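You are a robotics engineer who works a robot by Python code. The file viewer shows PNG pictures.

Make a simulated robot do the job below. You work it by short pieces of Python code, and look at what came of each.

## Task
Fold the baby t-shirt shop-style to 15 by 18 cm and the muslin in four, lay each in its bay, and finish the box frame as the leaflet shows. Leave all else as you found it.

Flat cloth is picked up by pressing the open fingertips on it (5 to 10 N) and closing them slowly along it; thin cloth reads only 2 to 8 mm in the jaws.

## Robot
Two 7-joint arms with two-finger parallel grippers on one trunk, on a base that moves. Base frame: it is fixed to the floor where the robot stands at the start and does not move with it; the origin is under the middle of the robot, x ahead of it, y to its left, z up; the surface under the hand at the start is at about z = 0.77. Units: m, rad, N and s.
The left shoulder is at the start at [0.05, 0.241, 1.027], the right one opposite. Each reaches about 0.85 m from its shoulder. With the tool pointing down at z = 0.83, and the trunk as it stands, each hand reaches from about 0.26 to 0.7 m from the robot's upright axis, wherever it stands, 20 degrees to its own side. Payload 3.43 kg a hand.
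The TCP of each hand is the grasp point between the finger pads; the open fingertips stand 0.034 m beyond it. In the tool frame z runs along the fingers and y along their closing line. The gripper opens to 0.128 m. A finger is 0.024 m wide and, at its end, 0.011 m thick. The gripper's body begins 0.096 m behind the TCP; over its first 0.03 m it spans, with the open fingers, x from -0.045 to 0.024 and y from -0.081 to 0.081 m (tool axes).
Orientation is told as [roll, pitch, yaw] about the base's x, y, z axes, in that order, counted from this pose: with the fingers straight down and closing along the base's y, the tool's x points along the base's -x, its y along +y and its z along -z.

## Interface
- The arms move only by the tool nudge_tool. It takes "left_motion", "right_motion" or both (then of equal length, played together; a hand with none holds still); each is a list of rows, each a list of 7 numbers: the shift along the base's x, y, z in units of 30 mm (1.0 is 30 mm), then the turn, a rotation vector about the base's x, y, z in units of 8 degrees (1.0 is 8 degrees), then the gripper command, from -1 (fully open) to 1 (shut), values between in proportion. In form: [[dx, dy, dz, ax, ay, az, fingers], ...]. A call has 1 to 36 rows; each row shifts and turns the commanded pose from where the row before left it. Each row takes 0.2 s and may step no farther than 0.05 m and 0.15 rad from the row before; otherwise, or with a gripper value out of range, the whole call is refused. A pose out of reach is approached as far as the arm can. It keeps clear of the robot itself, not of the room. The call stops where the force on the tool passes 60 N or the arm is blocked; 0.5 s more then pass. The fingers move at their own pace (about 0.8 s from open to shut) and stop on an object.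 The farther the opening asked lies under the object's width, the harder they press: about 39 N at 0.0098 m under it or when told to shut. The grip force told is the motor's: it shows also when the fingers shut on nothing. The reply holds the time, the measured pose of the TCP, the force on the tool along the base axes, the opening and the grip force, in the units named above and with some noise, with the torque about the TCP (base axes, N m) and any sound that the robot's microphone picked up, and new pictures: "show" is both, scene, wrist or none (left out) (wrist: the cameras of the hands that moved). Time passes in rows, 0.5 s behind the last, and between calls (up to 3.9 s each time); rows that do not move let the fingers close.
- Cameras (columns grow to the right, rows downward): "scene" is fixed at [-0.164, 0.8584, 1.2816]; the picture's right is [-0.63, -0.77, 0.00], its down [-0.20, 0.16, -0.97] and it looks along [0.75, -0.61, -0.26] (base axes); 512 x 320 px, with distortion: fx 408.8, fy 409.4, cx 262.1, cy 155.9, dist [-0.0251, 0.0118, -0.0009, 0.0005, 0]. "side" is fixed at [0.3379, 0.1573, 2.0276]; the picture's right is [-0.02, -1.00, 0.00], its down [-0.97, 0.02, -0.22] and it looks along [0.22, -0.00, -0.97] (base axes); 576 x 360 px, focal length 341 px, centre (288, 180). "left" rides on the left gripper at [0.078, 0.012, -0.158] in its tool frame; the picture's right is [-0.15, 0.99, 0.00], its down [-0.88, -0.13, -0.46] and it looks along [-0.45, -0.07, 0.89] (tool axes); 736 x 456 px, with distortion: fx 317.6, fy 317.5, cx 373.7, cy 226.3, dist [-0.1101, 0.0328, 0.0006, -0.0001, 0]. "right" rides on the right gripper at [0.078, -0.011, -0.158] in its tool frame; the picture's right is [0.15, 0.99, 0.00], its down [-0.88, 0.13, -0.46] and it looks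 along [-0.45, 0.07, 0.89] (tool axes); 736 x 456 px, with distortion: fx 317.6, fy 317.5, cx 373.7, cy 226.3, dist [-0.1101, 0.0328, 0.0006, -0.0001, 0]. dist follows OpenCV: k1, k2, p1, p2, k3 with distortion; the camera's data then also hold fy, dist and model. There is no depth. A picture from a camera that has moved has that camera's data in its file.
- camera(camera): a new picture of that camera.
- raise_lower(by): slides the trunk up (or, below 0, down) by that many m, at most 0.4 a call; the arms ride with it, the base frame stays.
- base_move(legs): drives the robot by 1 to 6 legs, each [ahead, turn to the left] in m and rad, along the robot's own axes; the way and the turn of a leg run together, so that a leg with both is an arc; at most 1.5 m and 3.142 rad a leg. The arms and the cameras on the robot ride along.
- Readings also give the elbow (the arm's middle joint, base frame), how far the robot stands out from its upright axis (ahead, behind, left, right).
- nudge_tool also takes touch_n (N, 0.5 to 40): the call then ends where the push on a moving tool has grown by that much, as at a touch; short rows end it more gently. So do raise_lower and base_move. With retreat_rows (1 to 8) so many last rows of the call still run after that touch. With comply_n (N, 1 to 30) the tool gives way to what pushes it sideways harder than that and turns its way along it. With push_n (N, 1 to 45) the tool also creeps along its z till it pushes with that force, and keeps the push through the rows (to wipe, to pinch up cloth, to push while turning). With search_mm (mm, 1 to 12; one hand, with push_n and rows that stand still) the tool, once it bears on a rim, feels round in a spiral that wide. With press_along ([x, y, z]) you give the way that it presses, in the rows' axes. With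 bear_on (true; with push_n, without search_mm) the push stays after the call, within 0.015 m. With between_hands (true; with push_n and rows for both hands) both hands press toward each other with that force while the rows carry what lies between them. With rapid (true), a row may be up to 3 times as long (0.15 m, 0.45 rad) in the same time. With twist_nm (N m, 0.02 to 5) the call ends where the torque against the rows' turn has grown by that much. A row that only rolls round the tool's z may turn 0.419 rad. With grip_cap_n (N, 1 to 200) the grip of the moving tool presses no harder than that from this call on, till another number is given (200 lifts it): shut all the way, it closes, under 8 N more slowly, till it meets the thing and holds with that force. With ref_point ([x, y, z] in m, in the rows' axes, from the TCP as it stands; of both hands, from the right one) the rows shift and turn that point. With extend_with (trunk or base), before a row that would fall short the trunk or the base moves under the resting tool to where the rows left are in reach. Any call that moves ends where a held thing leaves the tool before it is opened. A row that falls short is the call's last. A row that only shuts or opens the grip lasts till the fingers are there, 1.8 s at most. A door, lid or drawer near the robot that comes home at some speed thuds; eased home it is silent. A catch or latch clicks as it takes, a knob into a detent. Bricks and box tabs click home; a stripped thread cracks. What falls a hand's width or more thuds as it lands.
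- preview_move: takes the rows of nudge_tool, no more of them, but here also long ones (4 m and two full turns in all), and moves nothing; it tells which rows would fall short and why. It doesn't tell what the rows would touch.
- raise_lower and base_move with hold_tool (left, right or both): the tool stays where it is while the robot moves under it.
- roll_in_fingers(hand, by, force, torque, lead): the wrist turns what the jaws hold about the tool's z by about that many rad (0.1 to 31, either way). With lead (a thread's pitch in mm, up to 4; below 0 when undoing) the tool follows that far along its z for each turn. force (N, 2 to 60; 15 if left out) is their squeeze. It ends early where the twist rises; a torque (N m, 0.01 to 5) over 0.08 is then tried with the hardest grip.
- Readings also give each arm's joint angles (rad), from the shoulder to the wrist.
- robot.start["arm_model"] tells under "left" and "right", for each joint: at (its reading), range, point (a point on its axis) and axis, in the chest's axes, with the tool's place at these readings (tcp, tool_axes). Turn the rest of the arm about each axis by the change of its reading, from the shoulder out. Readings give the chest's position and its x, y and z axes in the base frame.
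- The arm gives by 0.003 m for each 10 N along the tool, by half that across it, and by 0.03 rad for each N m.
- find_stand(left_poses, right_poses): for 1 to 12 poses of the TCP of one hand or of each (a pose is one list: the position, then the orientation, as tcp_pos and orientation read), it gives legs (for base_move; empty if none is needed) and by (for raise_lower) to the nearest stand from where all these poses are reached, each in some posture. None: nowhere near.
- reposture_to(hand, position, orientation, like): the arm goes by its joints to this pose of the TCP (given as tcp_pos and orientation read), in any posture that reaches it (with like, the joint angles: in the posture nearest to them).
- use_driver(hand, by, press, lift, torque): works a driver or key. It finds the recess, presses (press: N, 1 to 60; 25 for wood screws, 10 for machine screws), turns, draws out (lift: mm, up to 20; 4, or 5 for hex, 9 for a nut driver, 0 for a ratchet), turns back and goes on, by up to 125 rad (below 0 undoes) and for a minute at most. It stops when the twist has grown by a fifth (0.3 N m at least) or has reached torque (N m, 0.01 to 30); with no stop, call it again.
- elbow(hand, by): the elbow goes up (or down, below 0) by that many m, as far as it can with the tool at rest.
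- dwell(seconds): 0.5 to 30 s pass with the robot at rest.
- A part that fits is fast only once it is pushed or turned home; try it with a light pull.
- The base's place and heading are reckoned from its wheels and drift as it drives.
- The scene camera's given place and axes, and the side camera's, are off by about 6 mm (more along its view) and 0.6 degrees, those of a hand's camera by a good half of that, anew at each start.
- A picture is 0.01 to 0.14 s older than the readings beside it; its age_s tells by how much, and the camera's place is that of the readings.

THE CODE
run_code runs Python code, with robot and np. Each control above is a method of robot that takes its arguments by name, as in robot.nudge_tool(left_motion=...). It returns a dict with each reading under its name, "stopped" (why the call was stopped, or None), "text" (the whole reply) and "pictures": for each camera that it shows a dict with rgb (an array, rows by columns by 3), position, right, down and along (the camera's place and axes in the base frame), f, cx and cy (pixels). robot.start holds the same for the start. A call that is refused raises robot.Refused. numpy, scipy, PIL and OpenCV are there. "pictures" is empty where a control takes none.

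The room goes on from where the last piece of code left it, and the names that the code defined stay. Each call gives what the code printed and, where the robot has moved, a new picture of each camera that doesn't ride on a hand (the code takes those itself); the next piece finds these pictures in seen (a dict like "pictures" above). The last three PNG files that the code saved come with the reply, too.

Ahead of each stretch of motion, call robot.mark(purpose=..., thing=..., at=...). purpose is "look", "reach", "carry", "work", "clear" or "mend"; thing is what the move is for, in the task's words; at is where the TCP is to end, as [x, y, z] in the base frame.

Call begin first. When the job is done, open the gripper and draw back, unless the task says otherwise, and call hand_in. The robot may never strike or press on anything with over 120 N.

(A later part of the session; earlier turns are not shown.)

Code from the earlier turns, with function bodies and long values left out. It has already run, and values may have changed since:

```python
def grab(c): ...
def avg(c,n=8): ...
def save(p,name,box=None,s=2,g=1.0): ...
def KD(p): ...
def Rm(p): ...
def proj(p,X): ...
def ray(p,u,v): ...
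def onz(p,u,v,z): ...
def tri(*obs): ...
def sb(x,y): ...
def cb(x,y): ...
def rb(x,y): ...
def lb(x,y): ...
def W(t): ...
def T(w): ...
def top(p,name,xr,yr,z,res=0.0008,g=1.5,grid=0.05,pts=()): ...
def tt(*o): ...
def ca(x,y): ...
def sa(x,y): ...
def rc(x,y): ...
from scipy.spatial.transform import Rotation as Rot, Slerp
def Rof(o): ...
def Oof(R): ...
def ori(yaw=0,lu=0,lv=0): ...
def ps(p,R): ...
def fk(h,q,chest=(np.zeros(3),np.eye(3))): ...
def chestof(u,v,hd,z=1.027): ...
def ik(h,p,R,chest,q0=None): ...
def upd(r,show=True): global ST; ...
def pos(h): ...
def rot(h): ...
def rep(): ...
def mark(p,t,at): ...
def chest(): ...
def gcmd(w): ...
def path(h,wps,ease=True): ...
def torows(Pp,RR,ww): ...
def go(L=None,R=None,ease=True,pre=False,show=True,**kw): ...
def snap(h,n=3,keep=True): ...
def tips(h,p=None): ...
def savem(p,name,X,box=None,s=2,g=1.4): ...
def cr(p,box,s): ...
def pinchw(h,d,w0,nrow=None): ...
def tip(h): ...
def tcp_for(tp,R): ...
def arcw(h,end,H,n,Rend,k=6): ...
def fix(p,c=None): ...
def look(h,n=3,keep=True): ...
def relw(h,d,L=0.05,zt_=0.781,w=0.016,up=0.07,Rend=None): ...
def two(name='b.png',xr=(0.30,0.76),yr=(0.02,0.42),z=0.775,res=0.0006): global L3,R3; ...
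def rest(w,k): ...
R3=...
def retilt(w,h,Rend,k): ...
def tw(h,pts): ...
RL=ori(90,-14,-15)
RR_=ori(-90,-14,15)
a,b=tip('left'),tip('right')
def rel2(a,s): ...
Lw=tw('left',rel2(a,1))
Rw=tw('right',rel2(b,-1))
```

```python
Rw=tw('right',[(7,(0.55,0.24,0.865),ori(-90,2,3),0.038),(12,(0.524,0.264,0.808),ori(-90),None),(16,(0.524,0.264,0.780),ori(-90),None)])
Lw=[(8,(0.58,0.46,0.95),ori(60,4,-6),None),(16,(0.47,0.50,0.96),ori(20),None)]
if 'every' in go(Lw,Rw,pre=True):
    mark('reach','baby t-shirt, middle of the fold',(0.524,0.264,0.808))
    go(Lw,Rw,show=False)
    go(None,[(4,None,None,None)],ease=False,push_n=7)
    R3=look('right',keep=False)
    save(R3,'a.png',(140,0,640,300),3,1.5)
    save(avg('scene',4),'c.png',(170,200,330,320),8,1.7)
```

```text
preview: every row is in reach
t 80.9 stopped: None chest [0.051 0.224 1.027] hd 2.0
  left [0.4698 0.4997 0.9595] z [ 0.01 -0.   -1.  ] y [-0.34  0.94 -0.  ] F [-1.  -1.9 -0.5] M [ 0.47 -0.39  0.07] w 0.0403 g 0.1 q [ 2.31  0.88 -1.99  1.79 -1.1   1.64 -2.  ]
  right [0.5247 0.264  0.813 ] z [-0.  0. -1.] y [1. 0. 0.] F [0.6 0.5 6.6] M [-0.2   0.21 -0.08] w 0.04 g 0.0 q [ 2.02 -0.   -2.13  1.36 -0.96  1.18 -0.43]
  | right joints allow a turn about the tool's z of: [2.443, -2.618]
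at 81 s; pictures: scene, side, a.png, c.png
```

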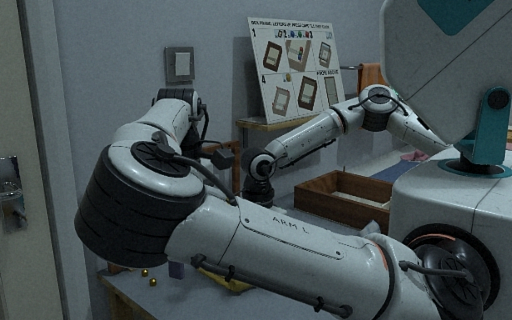

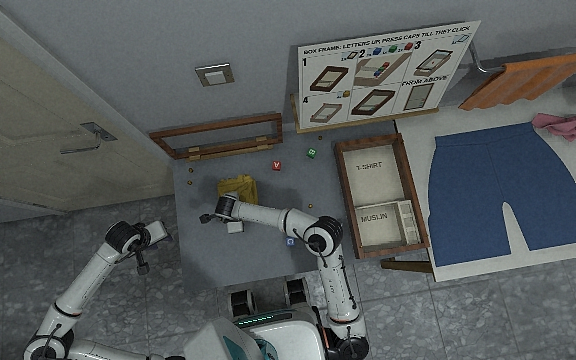

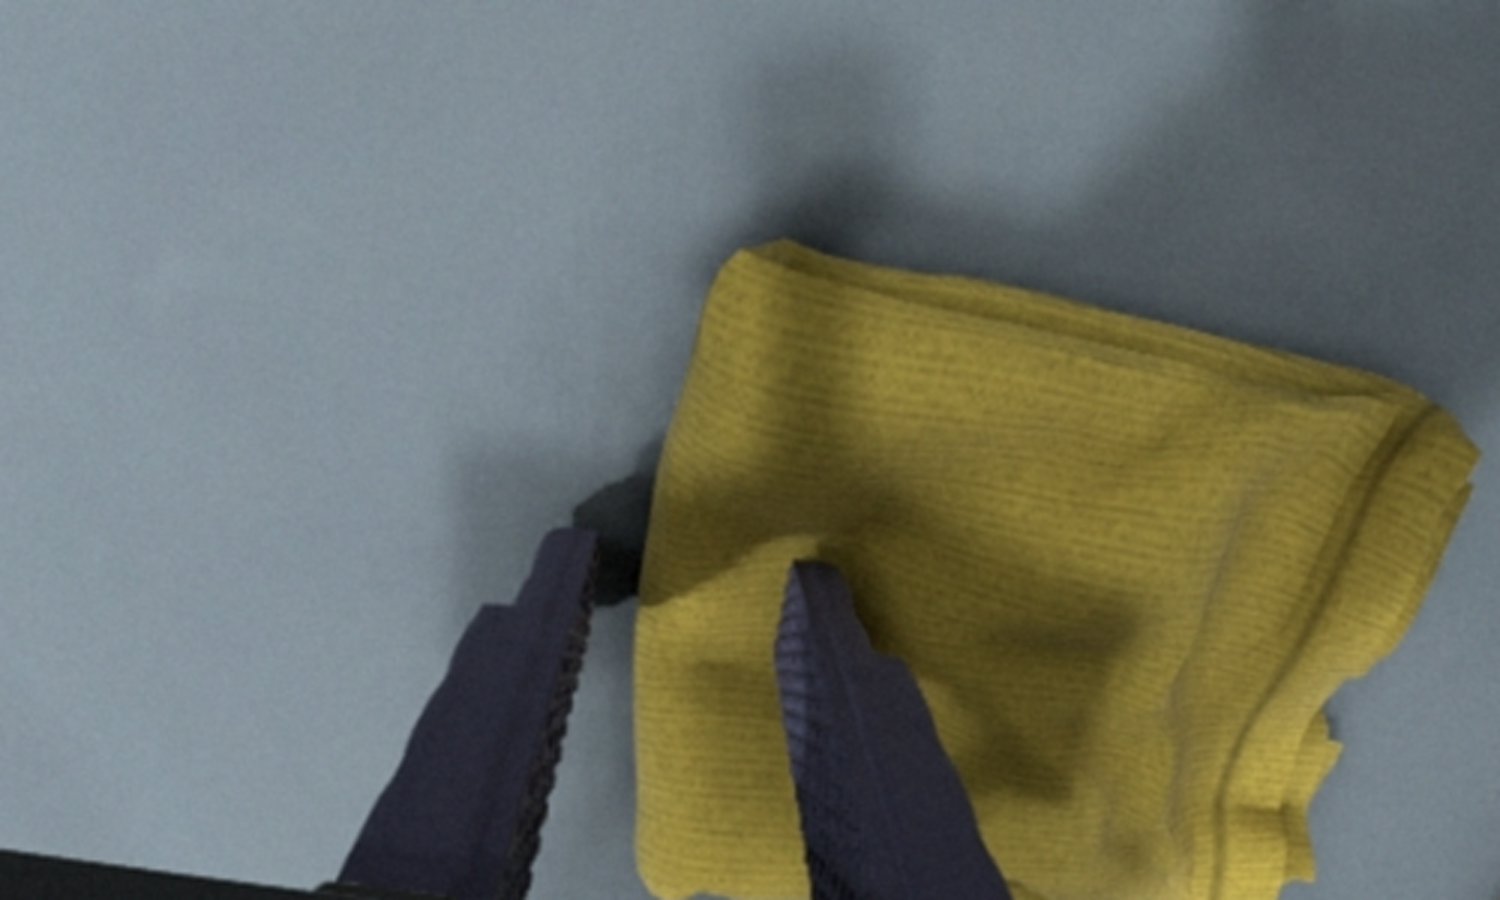

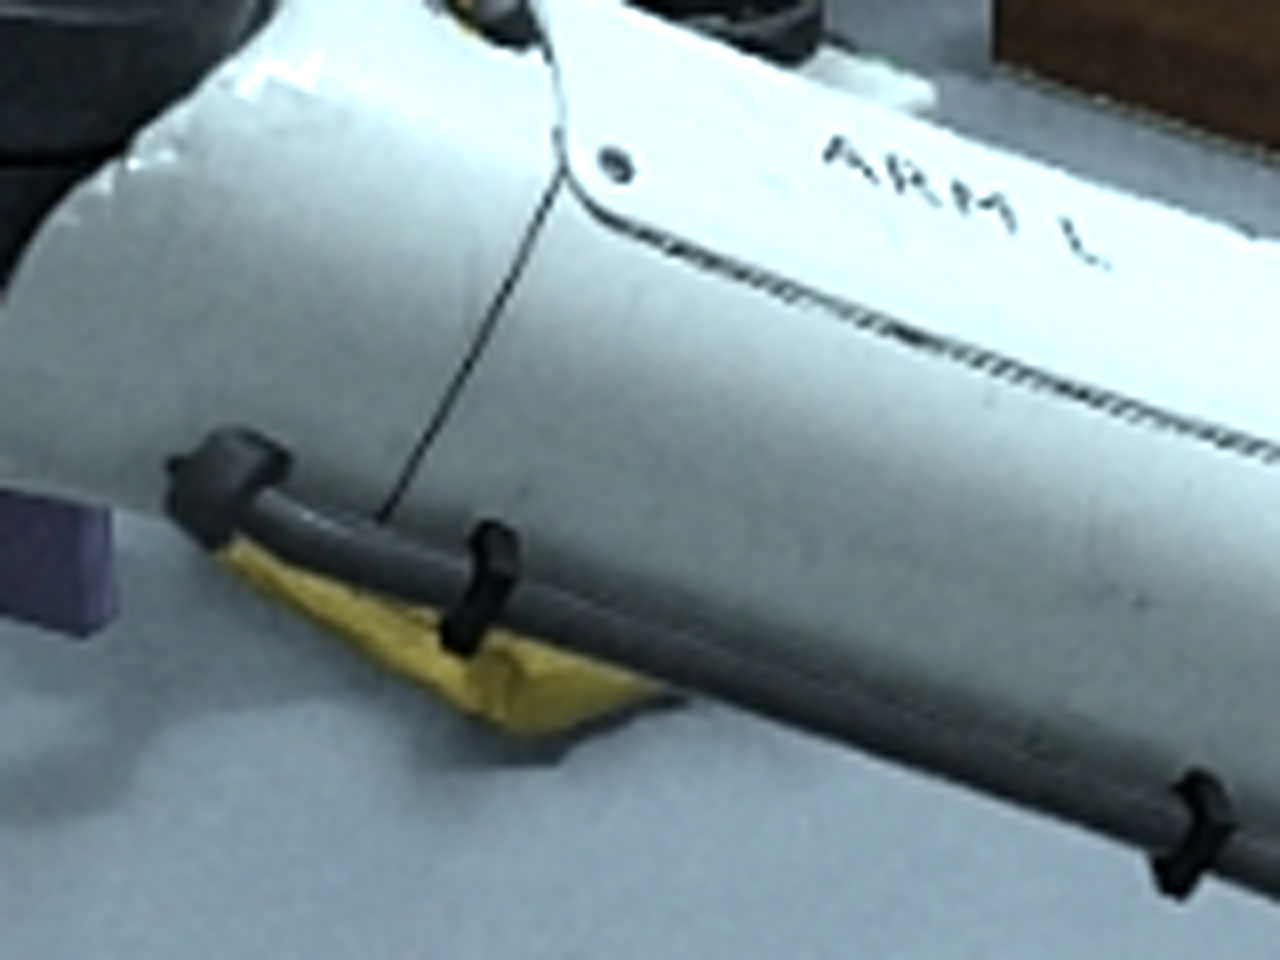

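```python
a=tip('right'); piv=a+[0.02,0,0]
R1_=ori(-90,9,0); y1=T(R1_[:,1])
pts=[]
for k,w,R in[(2,0.036,R1_),(8,0.012,R1_),(9,0.0,R1_),(13,0.0,R1_)]:
    pts.append((k,piv-y1*max(w,0.008)/2,R,w))
mark('work','baby t-shirt, pinch the fold',tcp_for(pts[-1][1],R1_))
go(None,tw('right',pts),ease=False,push_n=6,press_along=[0,0,-1])
R3=look('right',keep=False)
save(R3,'a.png',(140,0,640,300),3,1.5)
print(tip('right'))
```

```text
t 83.9 stopped: None chest [0.051 0.224 1.027] hd 2.0
  left [0.4698 0.4998 0.9595] z [ 0.01 -0.   -1.  ] y [-0.34  0.94 -0.  ] F [-0.8 -1.6 -1.2] M [ 0.44 -0.34  0.06] w 0.0403 g 0.1 q [ 2.31  0.88 -1.99  1.79 -1.1   1.64 -2.  ]
  right [0.5343 0.2643 0.8115] z [ 0.16 -0.   -0.99] y [0.99 0.   0.16] F [-0.6 -0.6  6.1] M [-0.06  0.14  0.08] w 0.0065 g 11.7 q [ 2.09 -0.02 -2.18  1.48 -1.09  1.05 -0.29]
  | right joints allow a turn about the tool's z of: [2.269, -2.793]
[0.53957194 0.26427815 0.77791824]
at 84 s; pictures: scene, side, a.png
```

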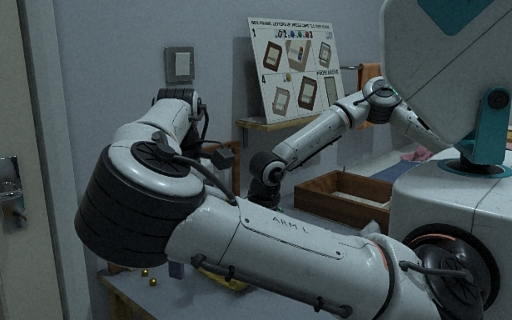

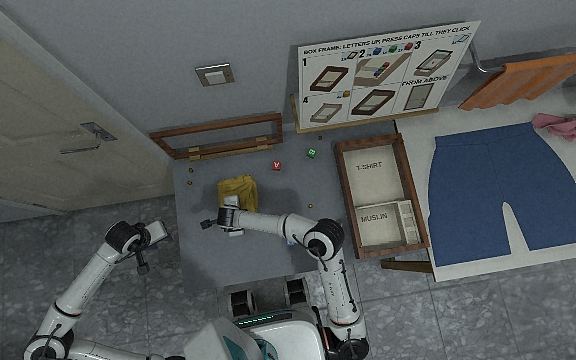

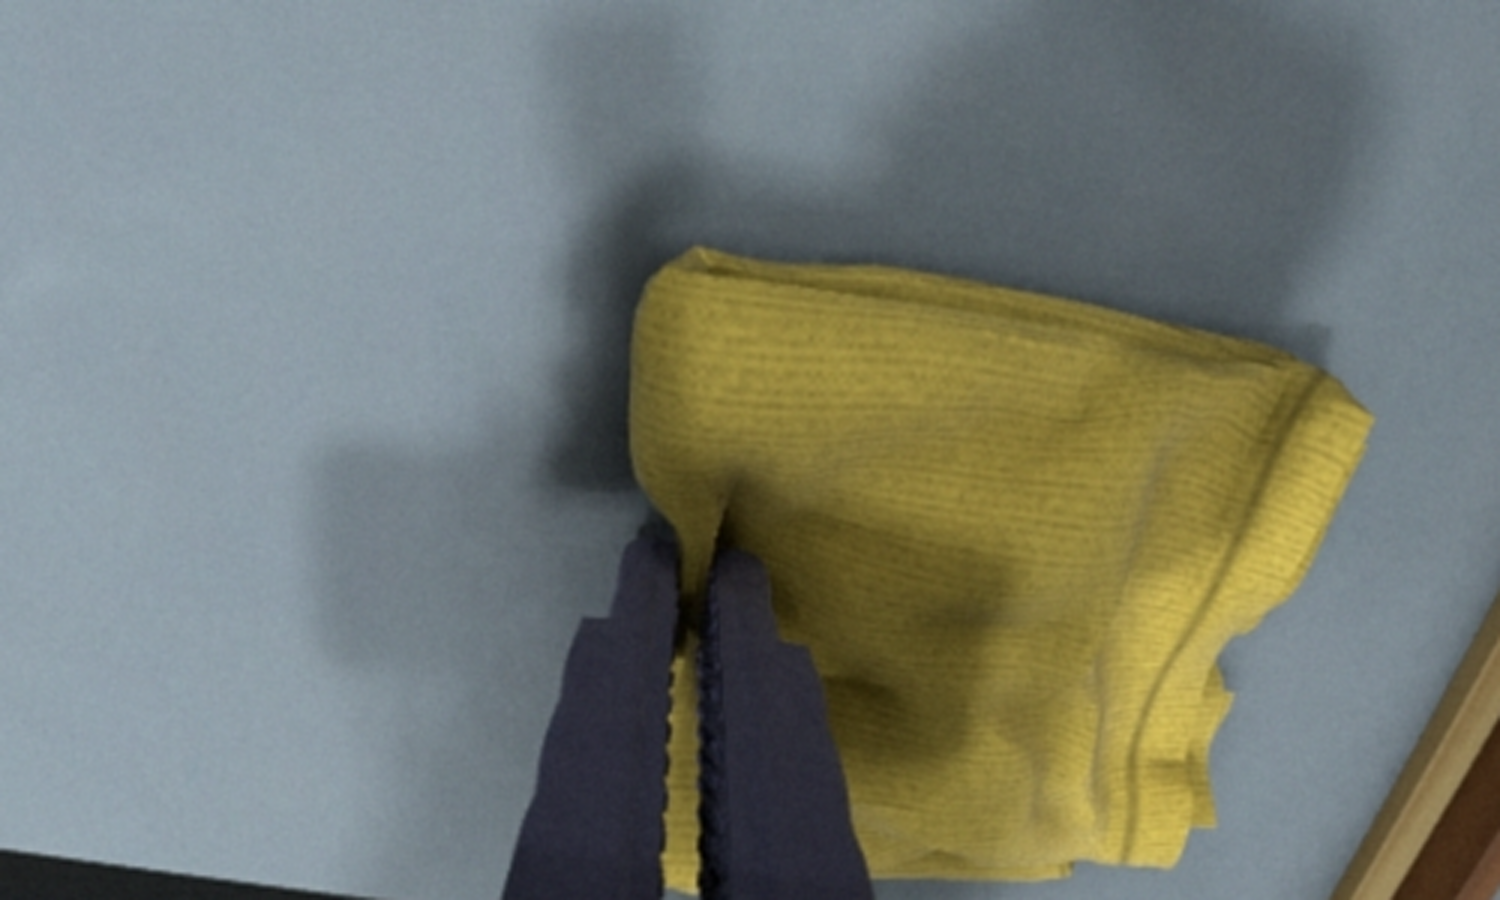

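```python
Rw=tw('right',[(5,(0.555,0.264,0.83),ori(-90,9),None),(11,(0.60,0.26,0.925),ori(-90,6),None),(16,(0.60,0.24,0.99),ori(-95,5),None)])
if 'every' in go(None,Rw,pre=True):
    mark('carry','baby t-shirt',(0.52,-0.254,0.82))
    go(None,Rw)
    R3=look('right',keep=False); L3=look('left',keep=False)
    save(R3,'a.png',None,2,1.5)
    save(L3,'b.png',None,2,1.5)
    save(avg('scene',4),'c.png',(150,100,350,300),6,1.7)
```

```text
preview: every row is in reach
t 91.9 stopped: None chest [0.052 0.224 1.027] hd 2.0
  left [0.4701 0.4998 0.9594] z [ 0.01 -0.   -1.  ] y [-0.34  0.94 -0.  ] F [-0.7 -2.3 -0.6] M [ 0.53 -0.3   0.01] w 0.0403 g 0.2 q [ 2.31  0.88 -1.99  1.79 -1.1   1.64 -2.  ]
  right [0.5977 0.2397 1.0223] z [ 0.09 -0.   -1.  ] y [ 0.99 -0.09  0.09] F [ 1.2  0.2 -2.1] M [-0.14  0.19  0.12] w 0.0043 g 39.5 q [ 2.18 -0.08 -1.98  0.78 -0.9   1.67 -0.67]
  | right joints allow a turn about the tool's z of: [3.84, -2.269]
at 93 s; pictures: scene, side, a.png, b.png, c.png
```

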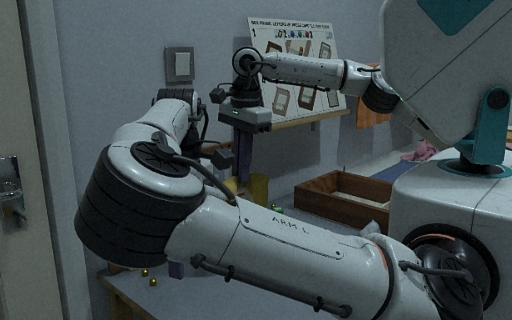

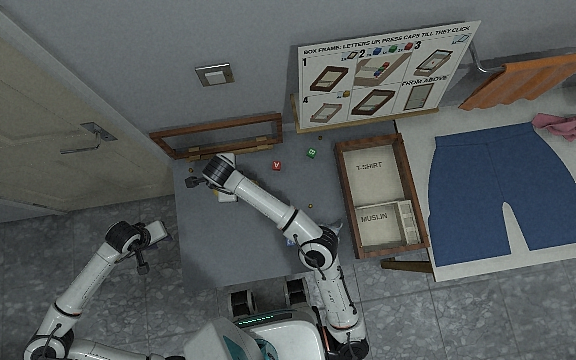

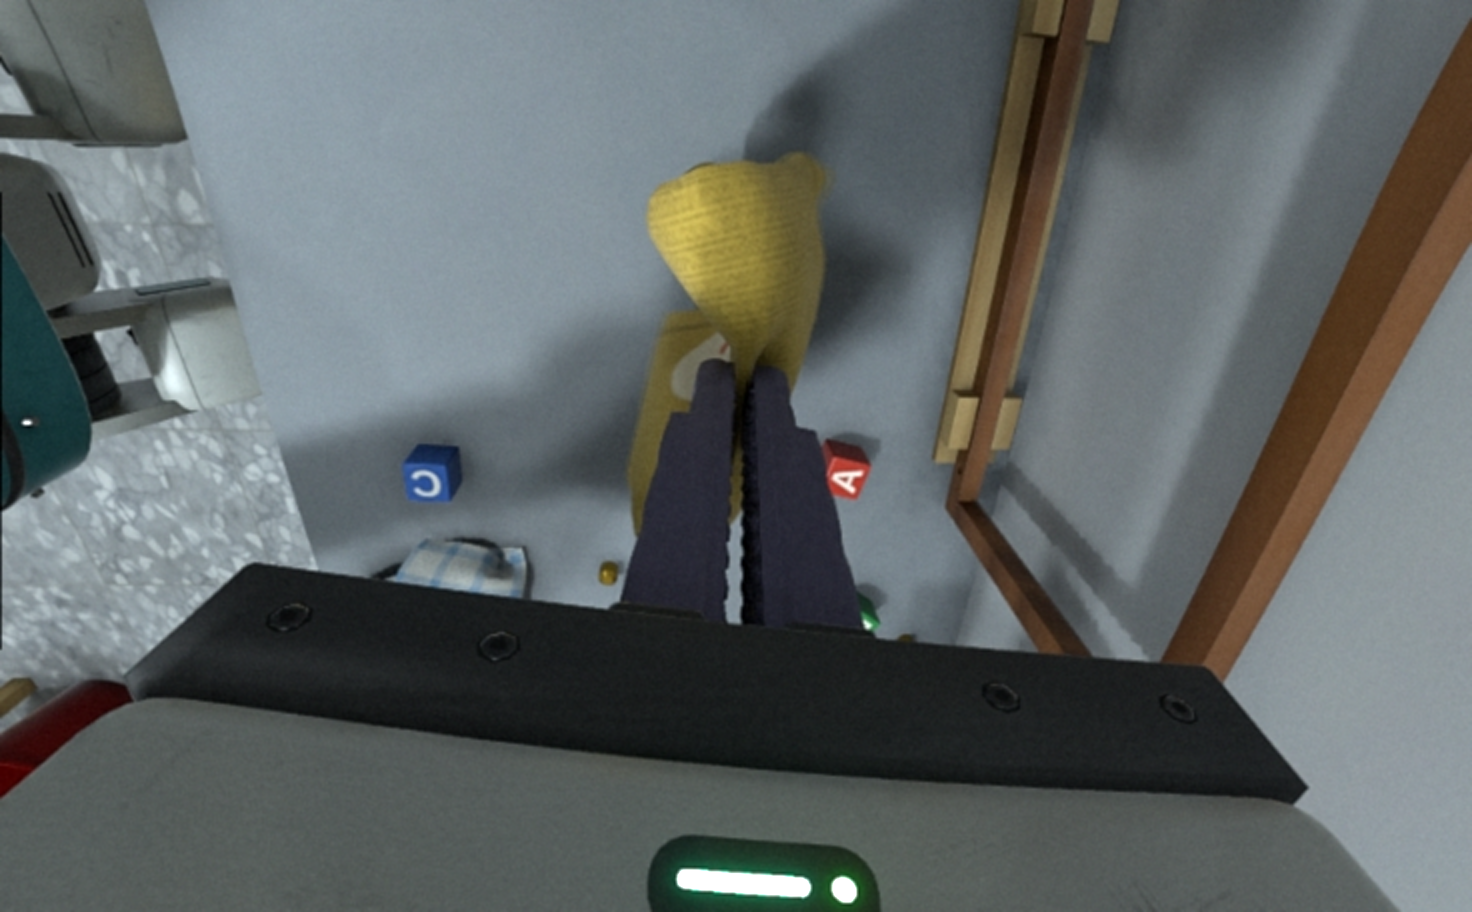

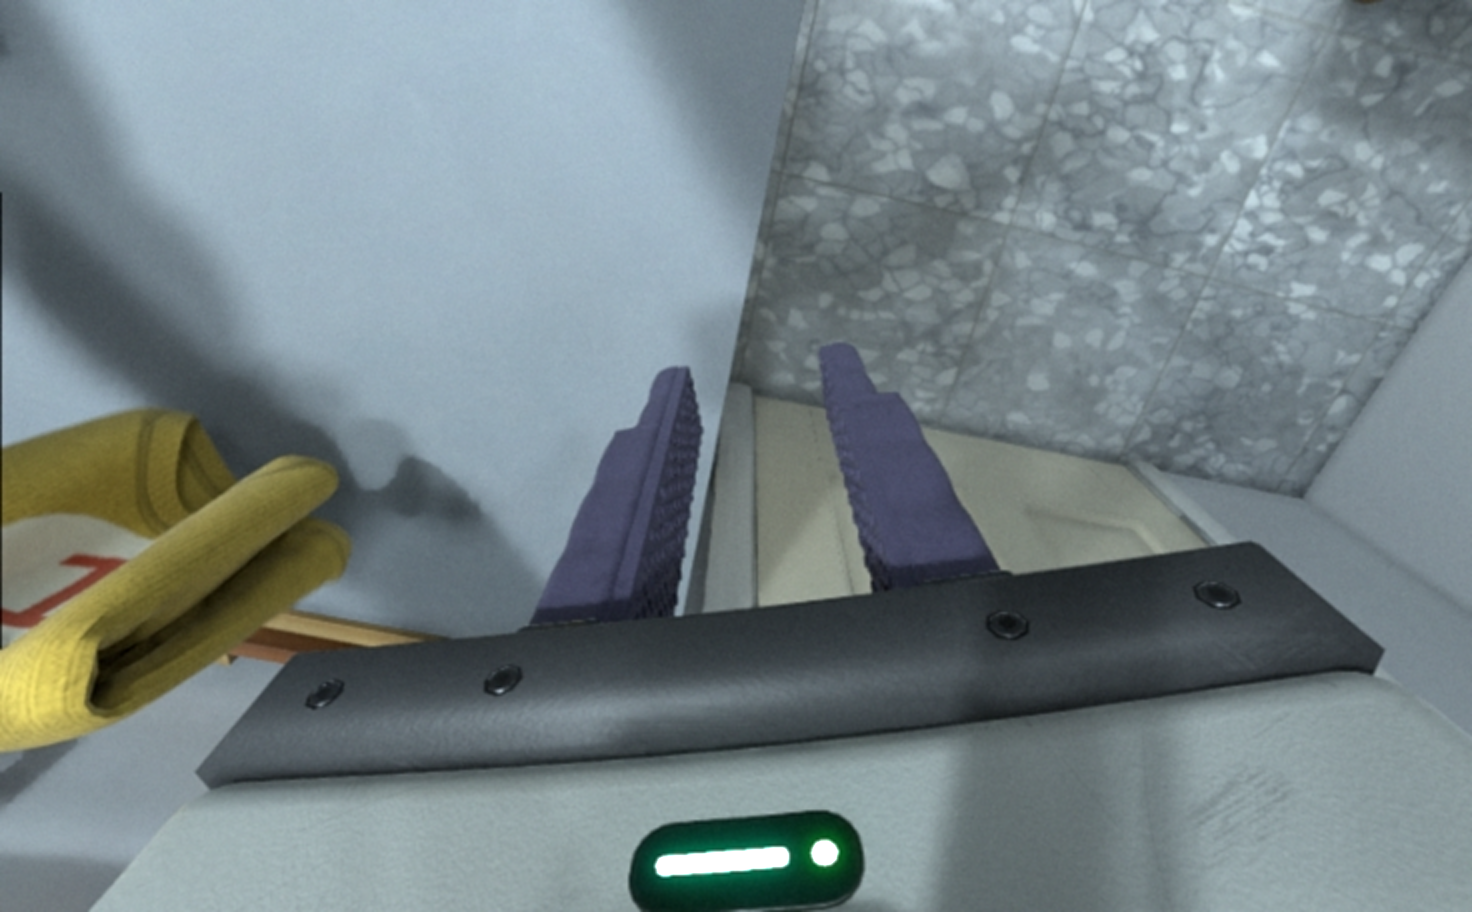

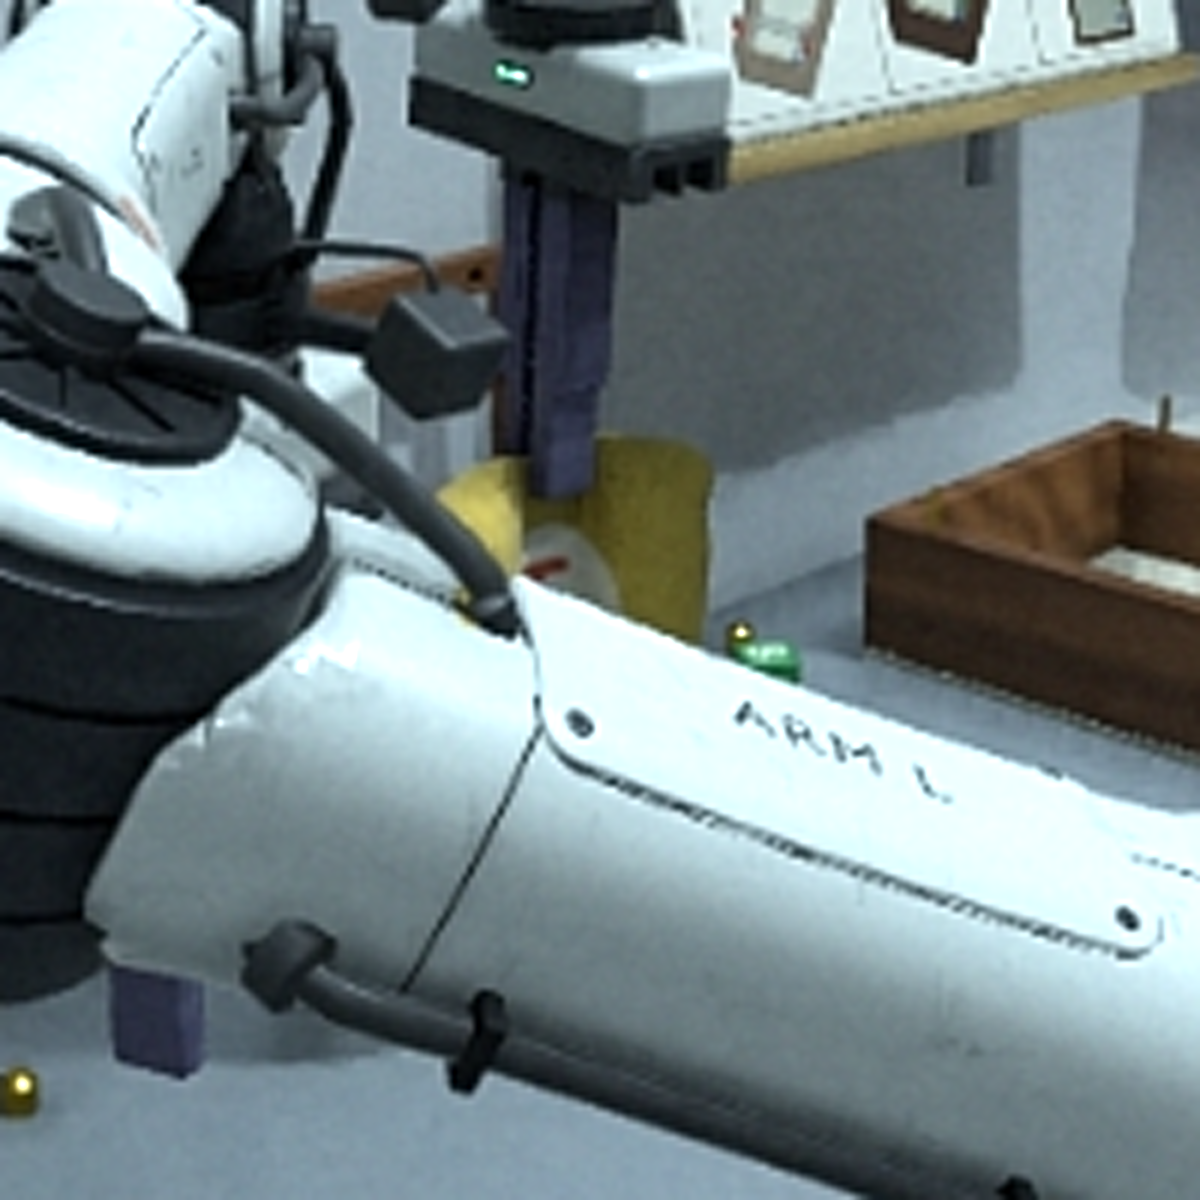

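```python
Rw=tw('right',[(9,(0.56,0.12,1.055),ori(-150,5),None),(18,(0.56,-0.08,1.075),ori(-210,8),None),(27,(0.61,-0.235,1.07),ori(-265,14),None),(31,(0.625,-0.2545,1.06),ori(-270,16),None)])
if 'every' in go(None,Rw,pre=True):
    go(None,Rw)
    R3=look('right')
    save(R3,'a.png',None,2,1.5)
    top(R3,'b.png',(0.28,0.80),(-0.42,-0.08),0.778,0.0005,grid=0.02)
    save(avg('scene',4),'c.png',(250,80,450,260),6,1.7)
```

```text
preview: every row is in reach
t 99.7 stopped: None chest [0.052 0.224 1.027] hd 2.0
  left [0.4701 0.4998 0.9593] z [ 0.01 -0.   -1.  ] y [-0.34  0.94 -0.  ] F [-1.2 -0.2 -1.3] M [ 0.02 -0.26 -0.1 ] w 0.0403 g 0.0 q [ 2.31  0.88 -1.99  1.79 -1.1   1.64 -2.  ]
  right [ 0.6158 -0.2542  1.092 ] z [ 0.28  0.   -0.96] y [-0.96  0.   -0.28] F [0.5 1.1 1.2] M [-0.37  0.31  0.06] w 0.004 g 38.6 q [ 2.42  0.79 -2.2   0.79 -1.16  1.7   1.51]
  | right joints allow a turn about the tool's z of: [1.571, -4.538]
at 101 s; pictures: scene, side, a.png, b.png, c.png
```

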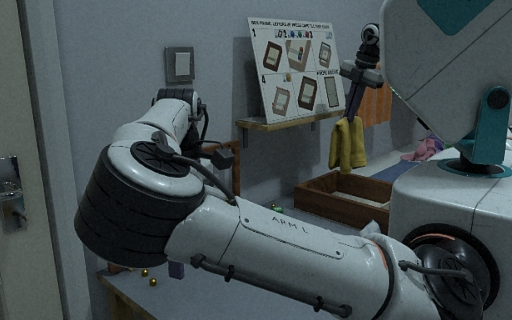

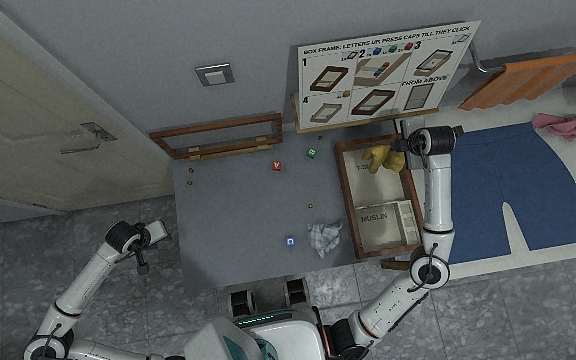

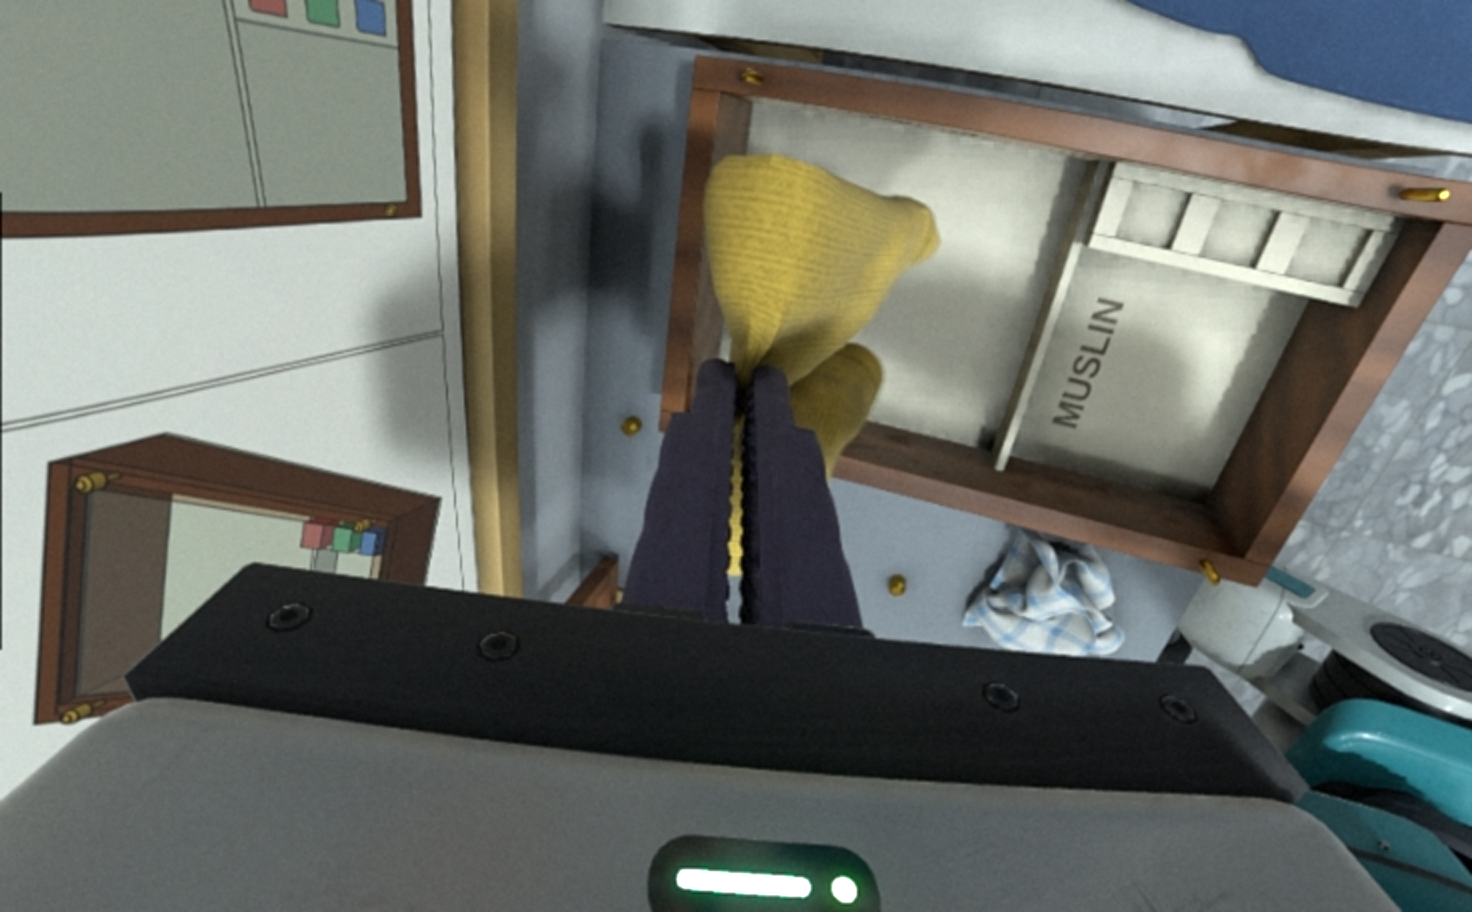

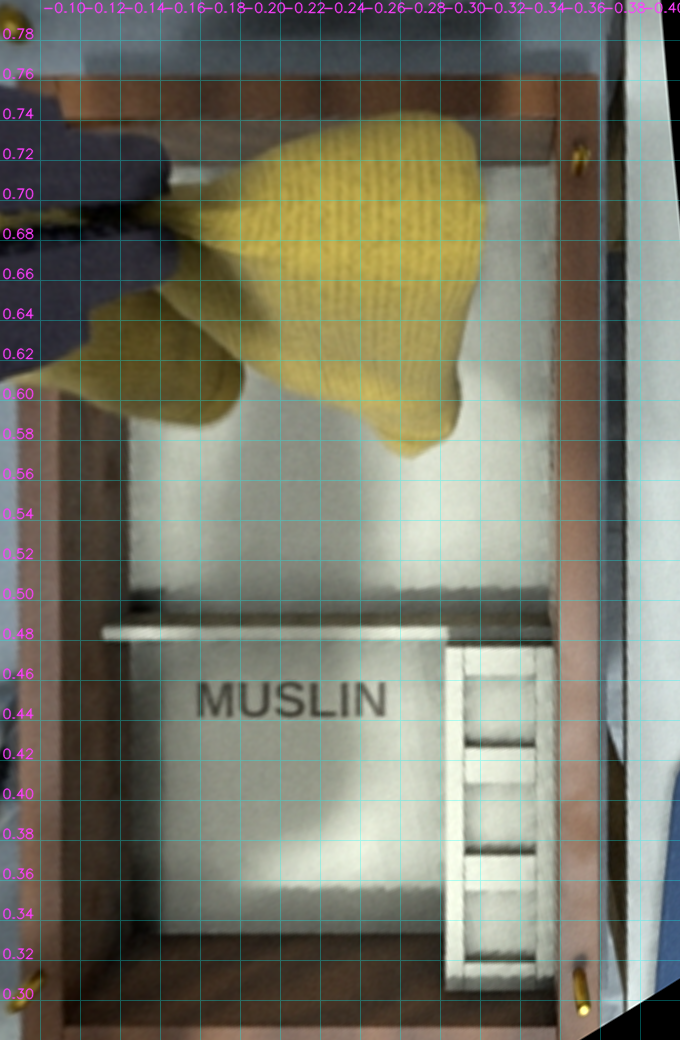

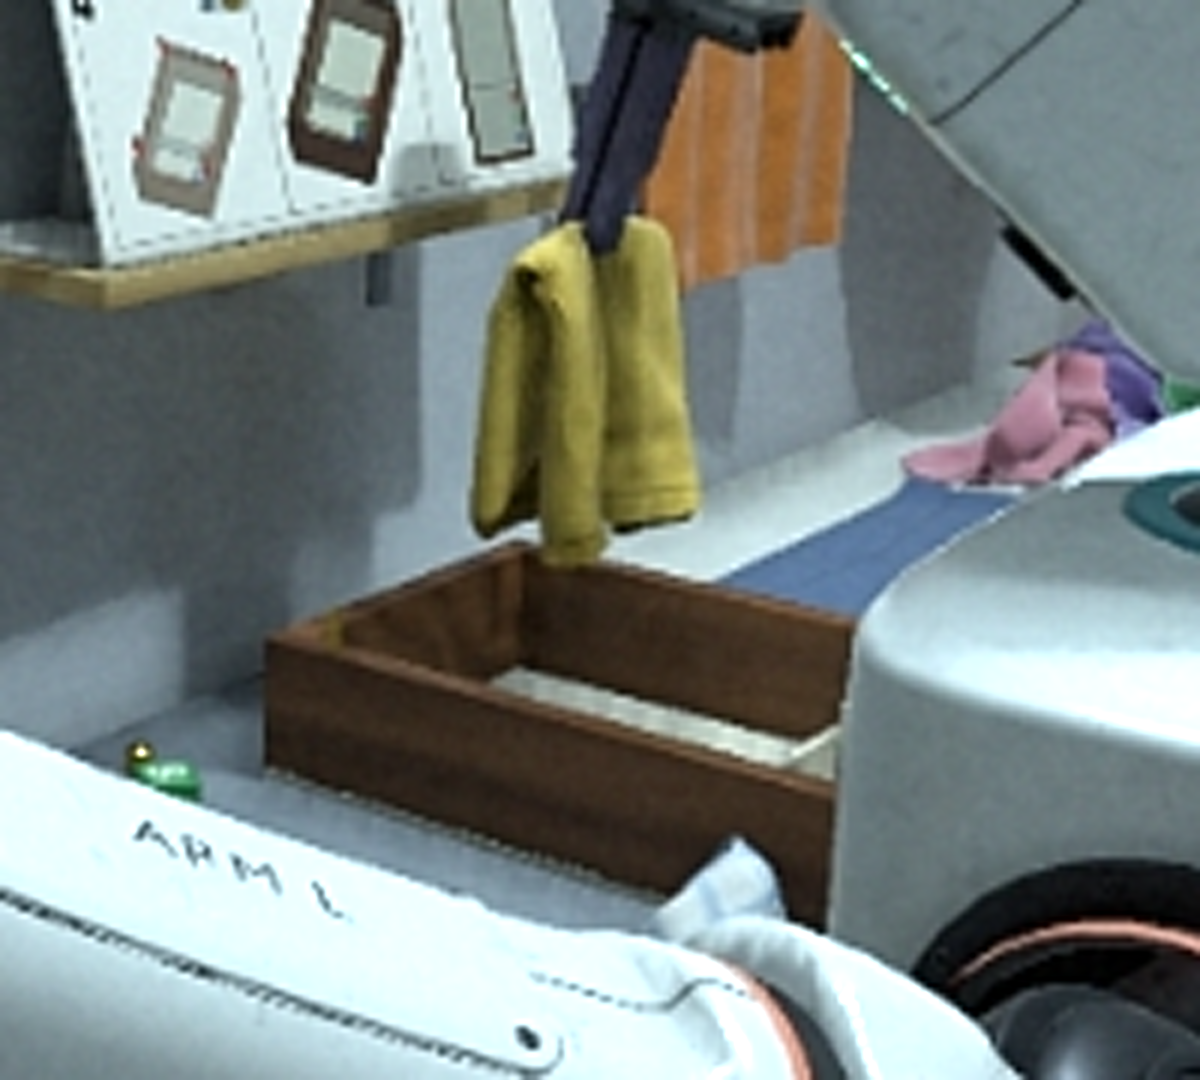

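```python
Rw=tw('right',[(6,(0.65,-0.2545,1.005),ori(-270,24),None),(12,(0.678,-0.2545,0.962),ori(-270,30),None)])
if 'every' in go(None,Rw,pre=True):
    go(None,Rw)
    R3=look('right')
    save(R3,'a.png',None,2,1.5)
    top(avg('side',4),'b.png',(0.40,0.80),(-0.42,-0.08),0.778,0.0005,grid=0.02)
    save(avg('scene',4),'c.png',(270,120,410,240),8,1.7)
```

```text
preview: every row is in reach
t 104.0 stopped: None chest [0.052 0.224 1.027] hd 2.0
  left [0.4701 0.4999 0.9593] z [ 0.01 -0.   -1.  ] y [-0.34  0.94 -0.  ] F [-2.3 -0.6 -1.9] M [ 0.01 -0.5  -0.03] w 0.0403 g 0.1 q [ 2.31  0.88 -1.99  1.79 -1.1   1.64 -2.  ]
  right [ 0.6615 -0.2546  0.9914] z [ 0.5  -0.   -0.87] y [-0.87  0.   -0.5 ] F [0.7 0.1 0.5] M [-0.1   0.26  0.23] w 0.004 g 38.9 q [ 2.31  1.06 -2.14  1.22 -1.35  1.25  1.7 ]
  | right joints allow a turn about the tool's z of: [1.222, -4.712]
at 105 s; pictures: scene, side, a.png, b.png, c.png
```

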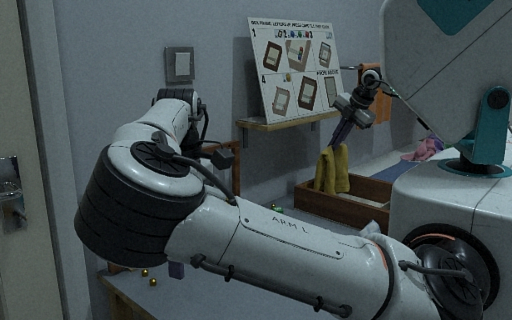

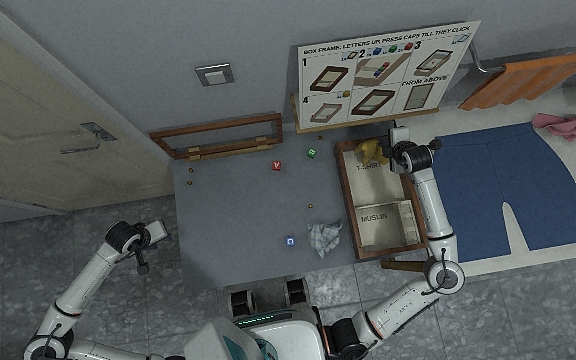

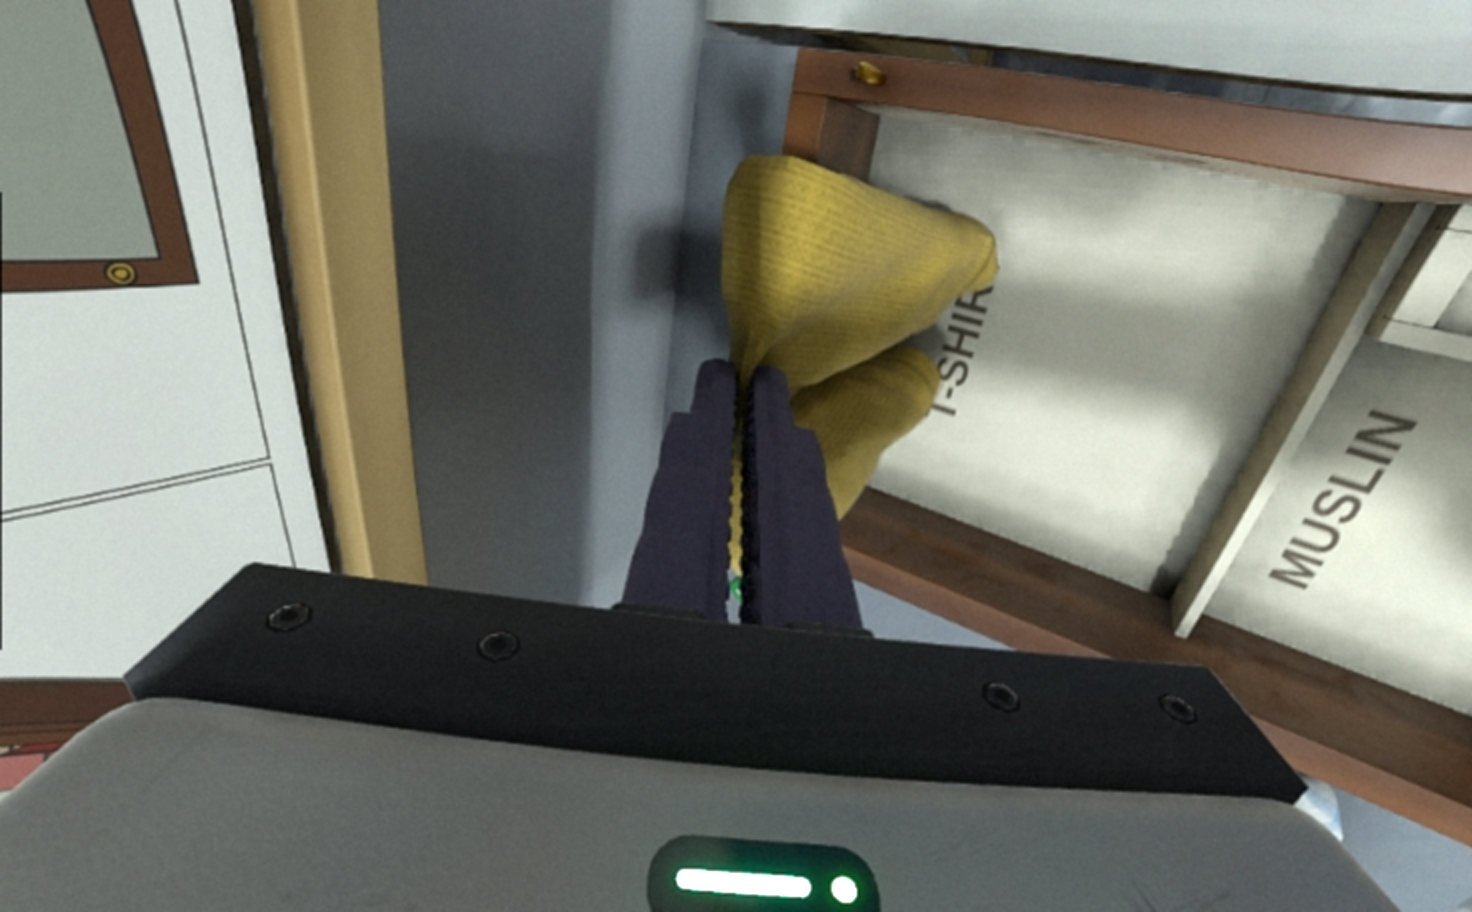

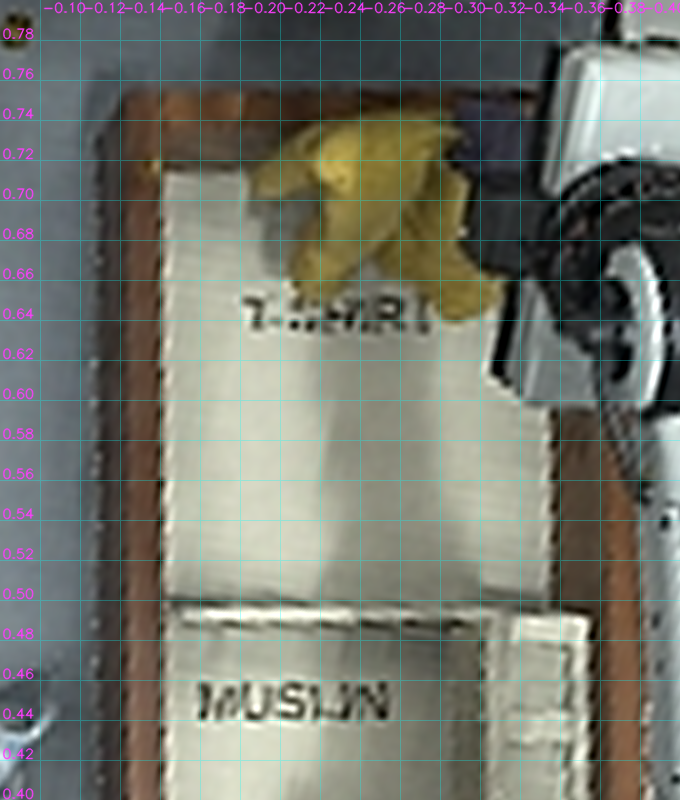

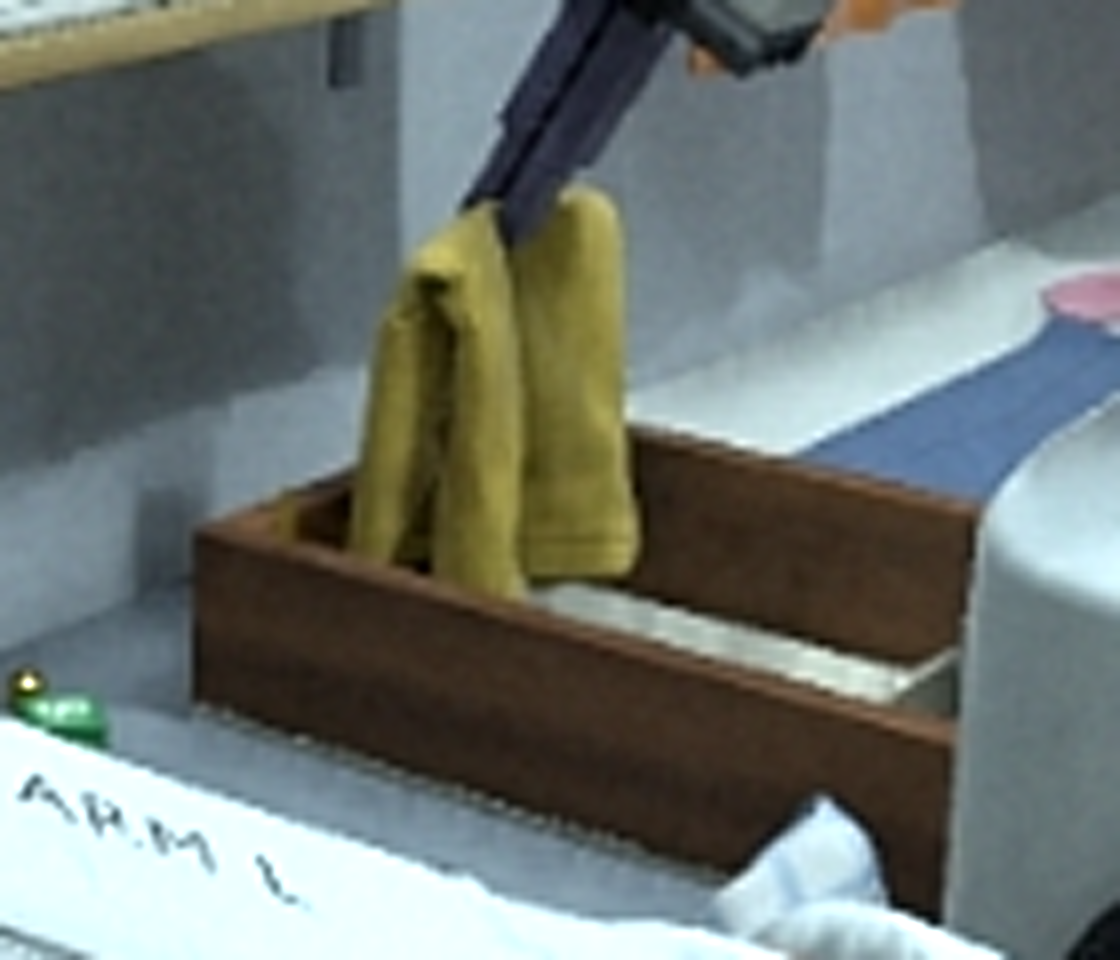

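```python
Rw=tw('right',[(4,(0.655,-0.2545,0.936),ori(-270,24),None),(9,(0.60,-0.2545,0.922),ori(-270,18),None),(13,(0.562,-0.2545,0.895),ori(-270,16),None),(18,(0.542,-0.2545,0.85),ori(-270,20),None),(23,(0.535,-0.2545,0.815),ori(-270,28),None)])
if 'every' in go(None,Rw,pre=True):
    go(None,Rw)
    R3=look('right')
    save(R3,'a.png',None,2,1.5)
    top(avg('side',4),'b.png',(0.40,0.80),(-0.42,-0.08),0.785,0.0005,grid=0.02)
    save(avg('scene',4),'c.png',(270,120,410,240),8,1.7)
```

```text
preview: every row is in reach
t 109.8 stopped: None chest [0.052 0.224 1.026] hd 2.0
  left [0.4701 0.4999 0.9593] z [ 0.01 -0.   -1.  ] y [-0.34  0.94 -0.  ] F [-1.7  0.1 -1.9] M [-0.09 -0.41  0.01] w 0.0403 g 0.2 q [ 2.31  0.88 -1.99  1.79 -1.1   1.64 -2.  ]
  right [ 0.519  -0.2543  0.8455] z [ 0.46  0.   -0.89] y [-0.89 -0.01 -0.46] F [0.3 0.1 0.7] M [-0.13  0.22  0.11] w 0.004 g 38.9 q [ 2.29  1.66 -2.15  1.91 -1.73  1.26  1.88]
  | right joints allow a turn about the tool's z of: [1.047, -4.887]
at 112 s; pictures: scene, side, a.png, b.png, c.png
```

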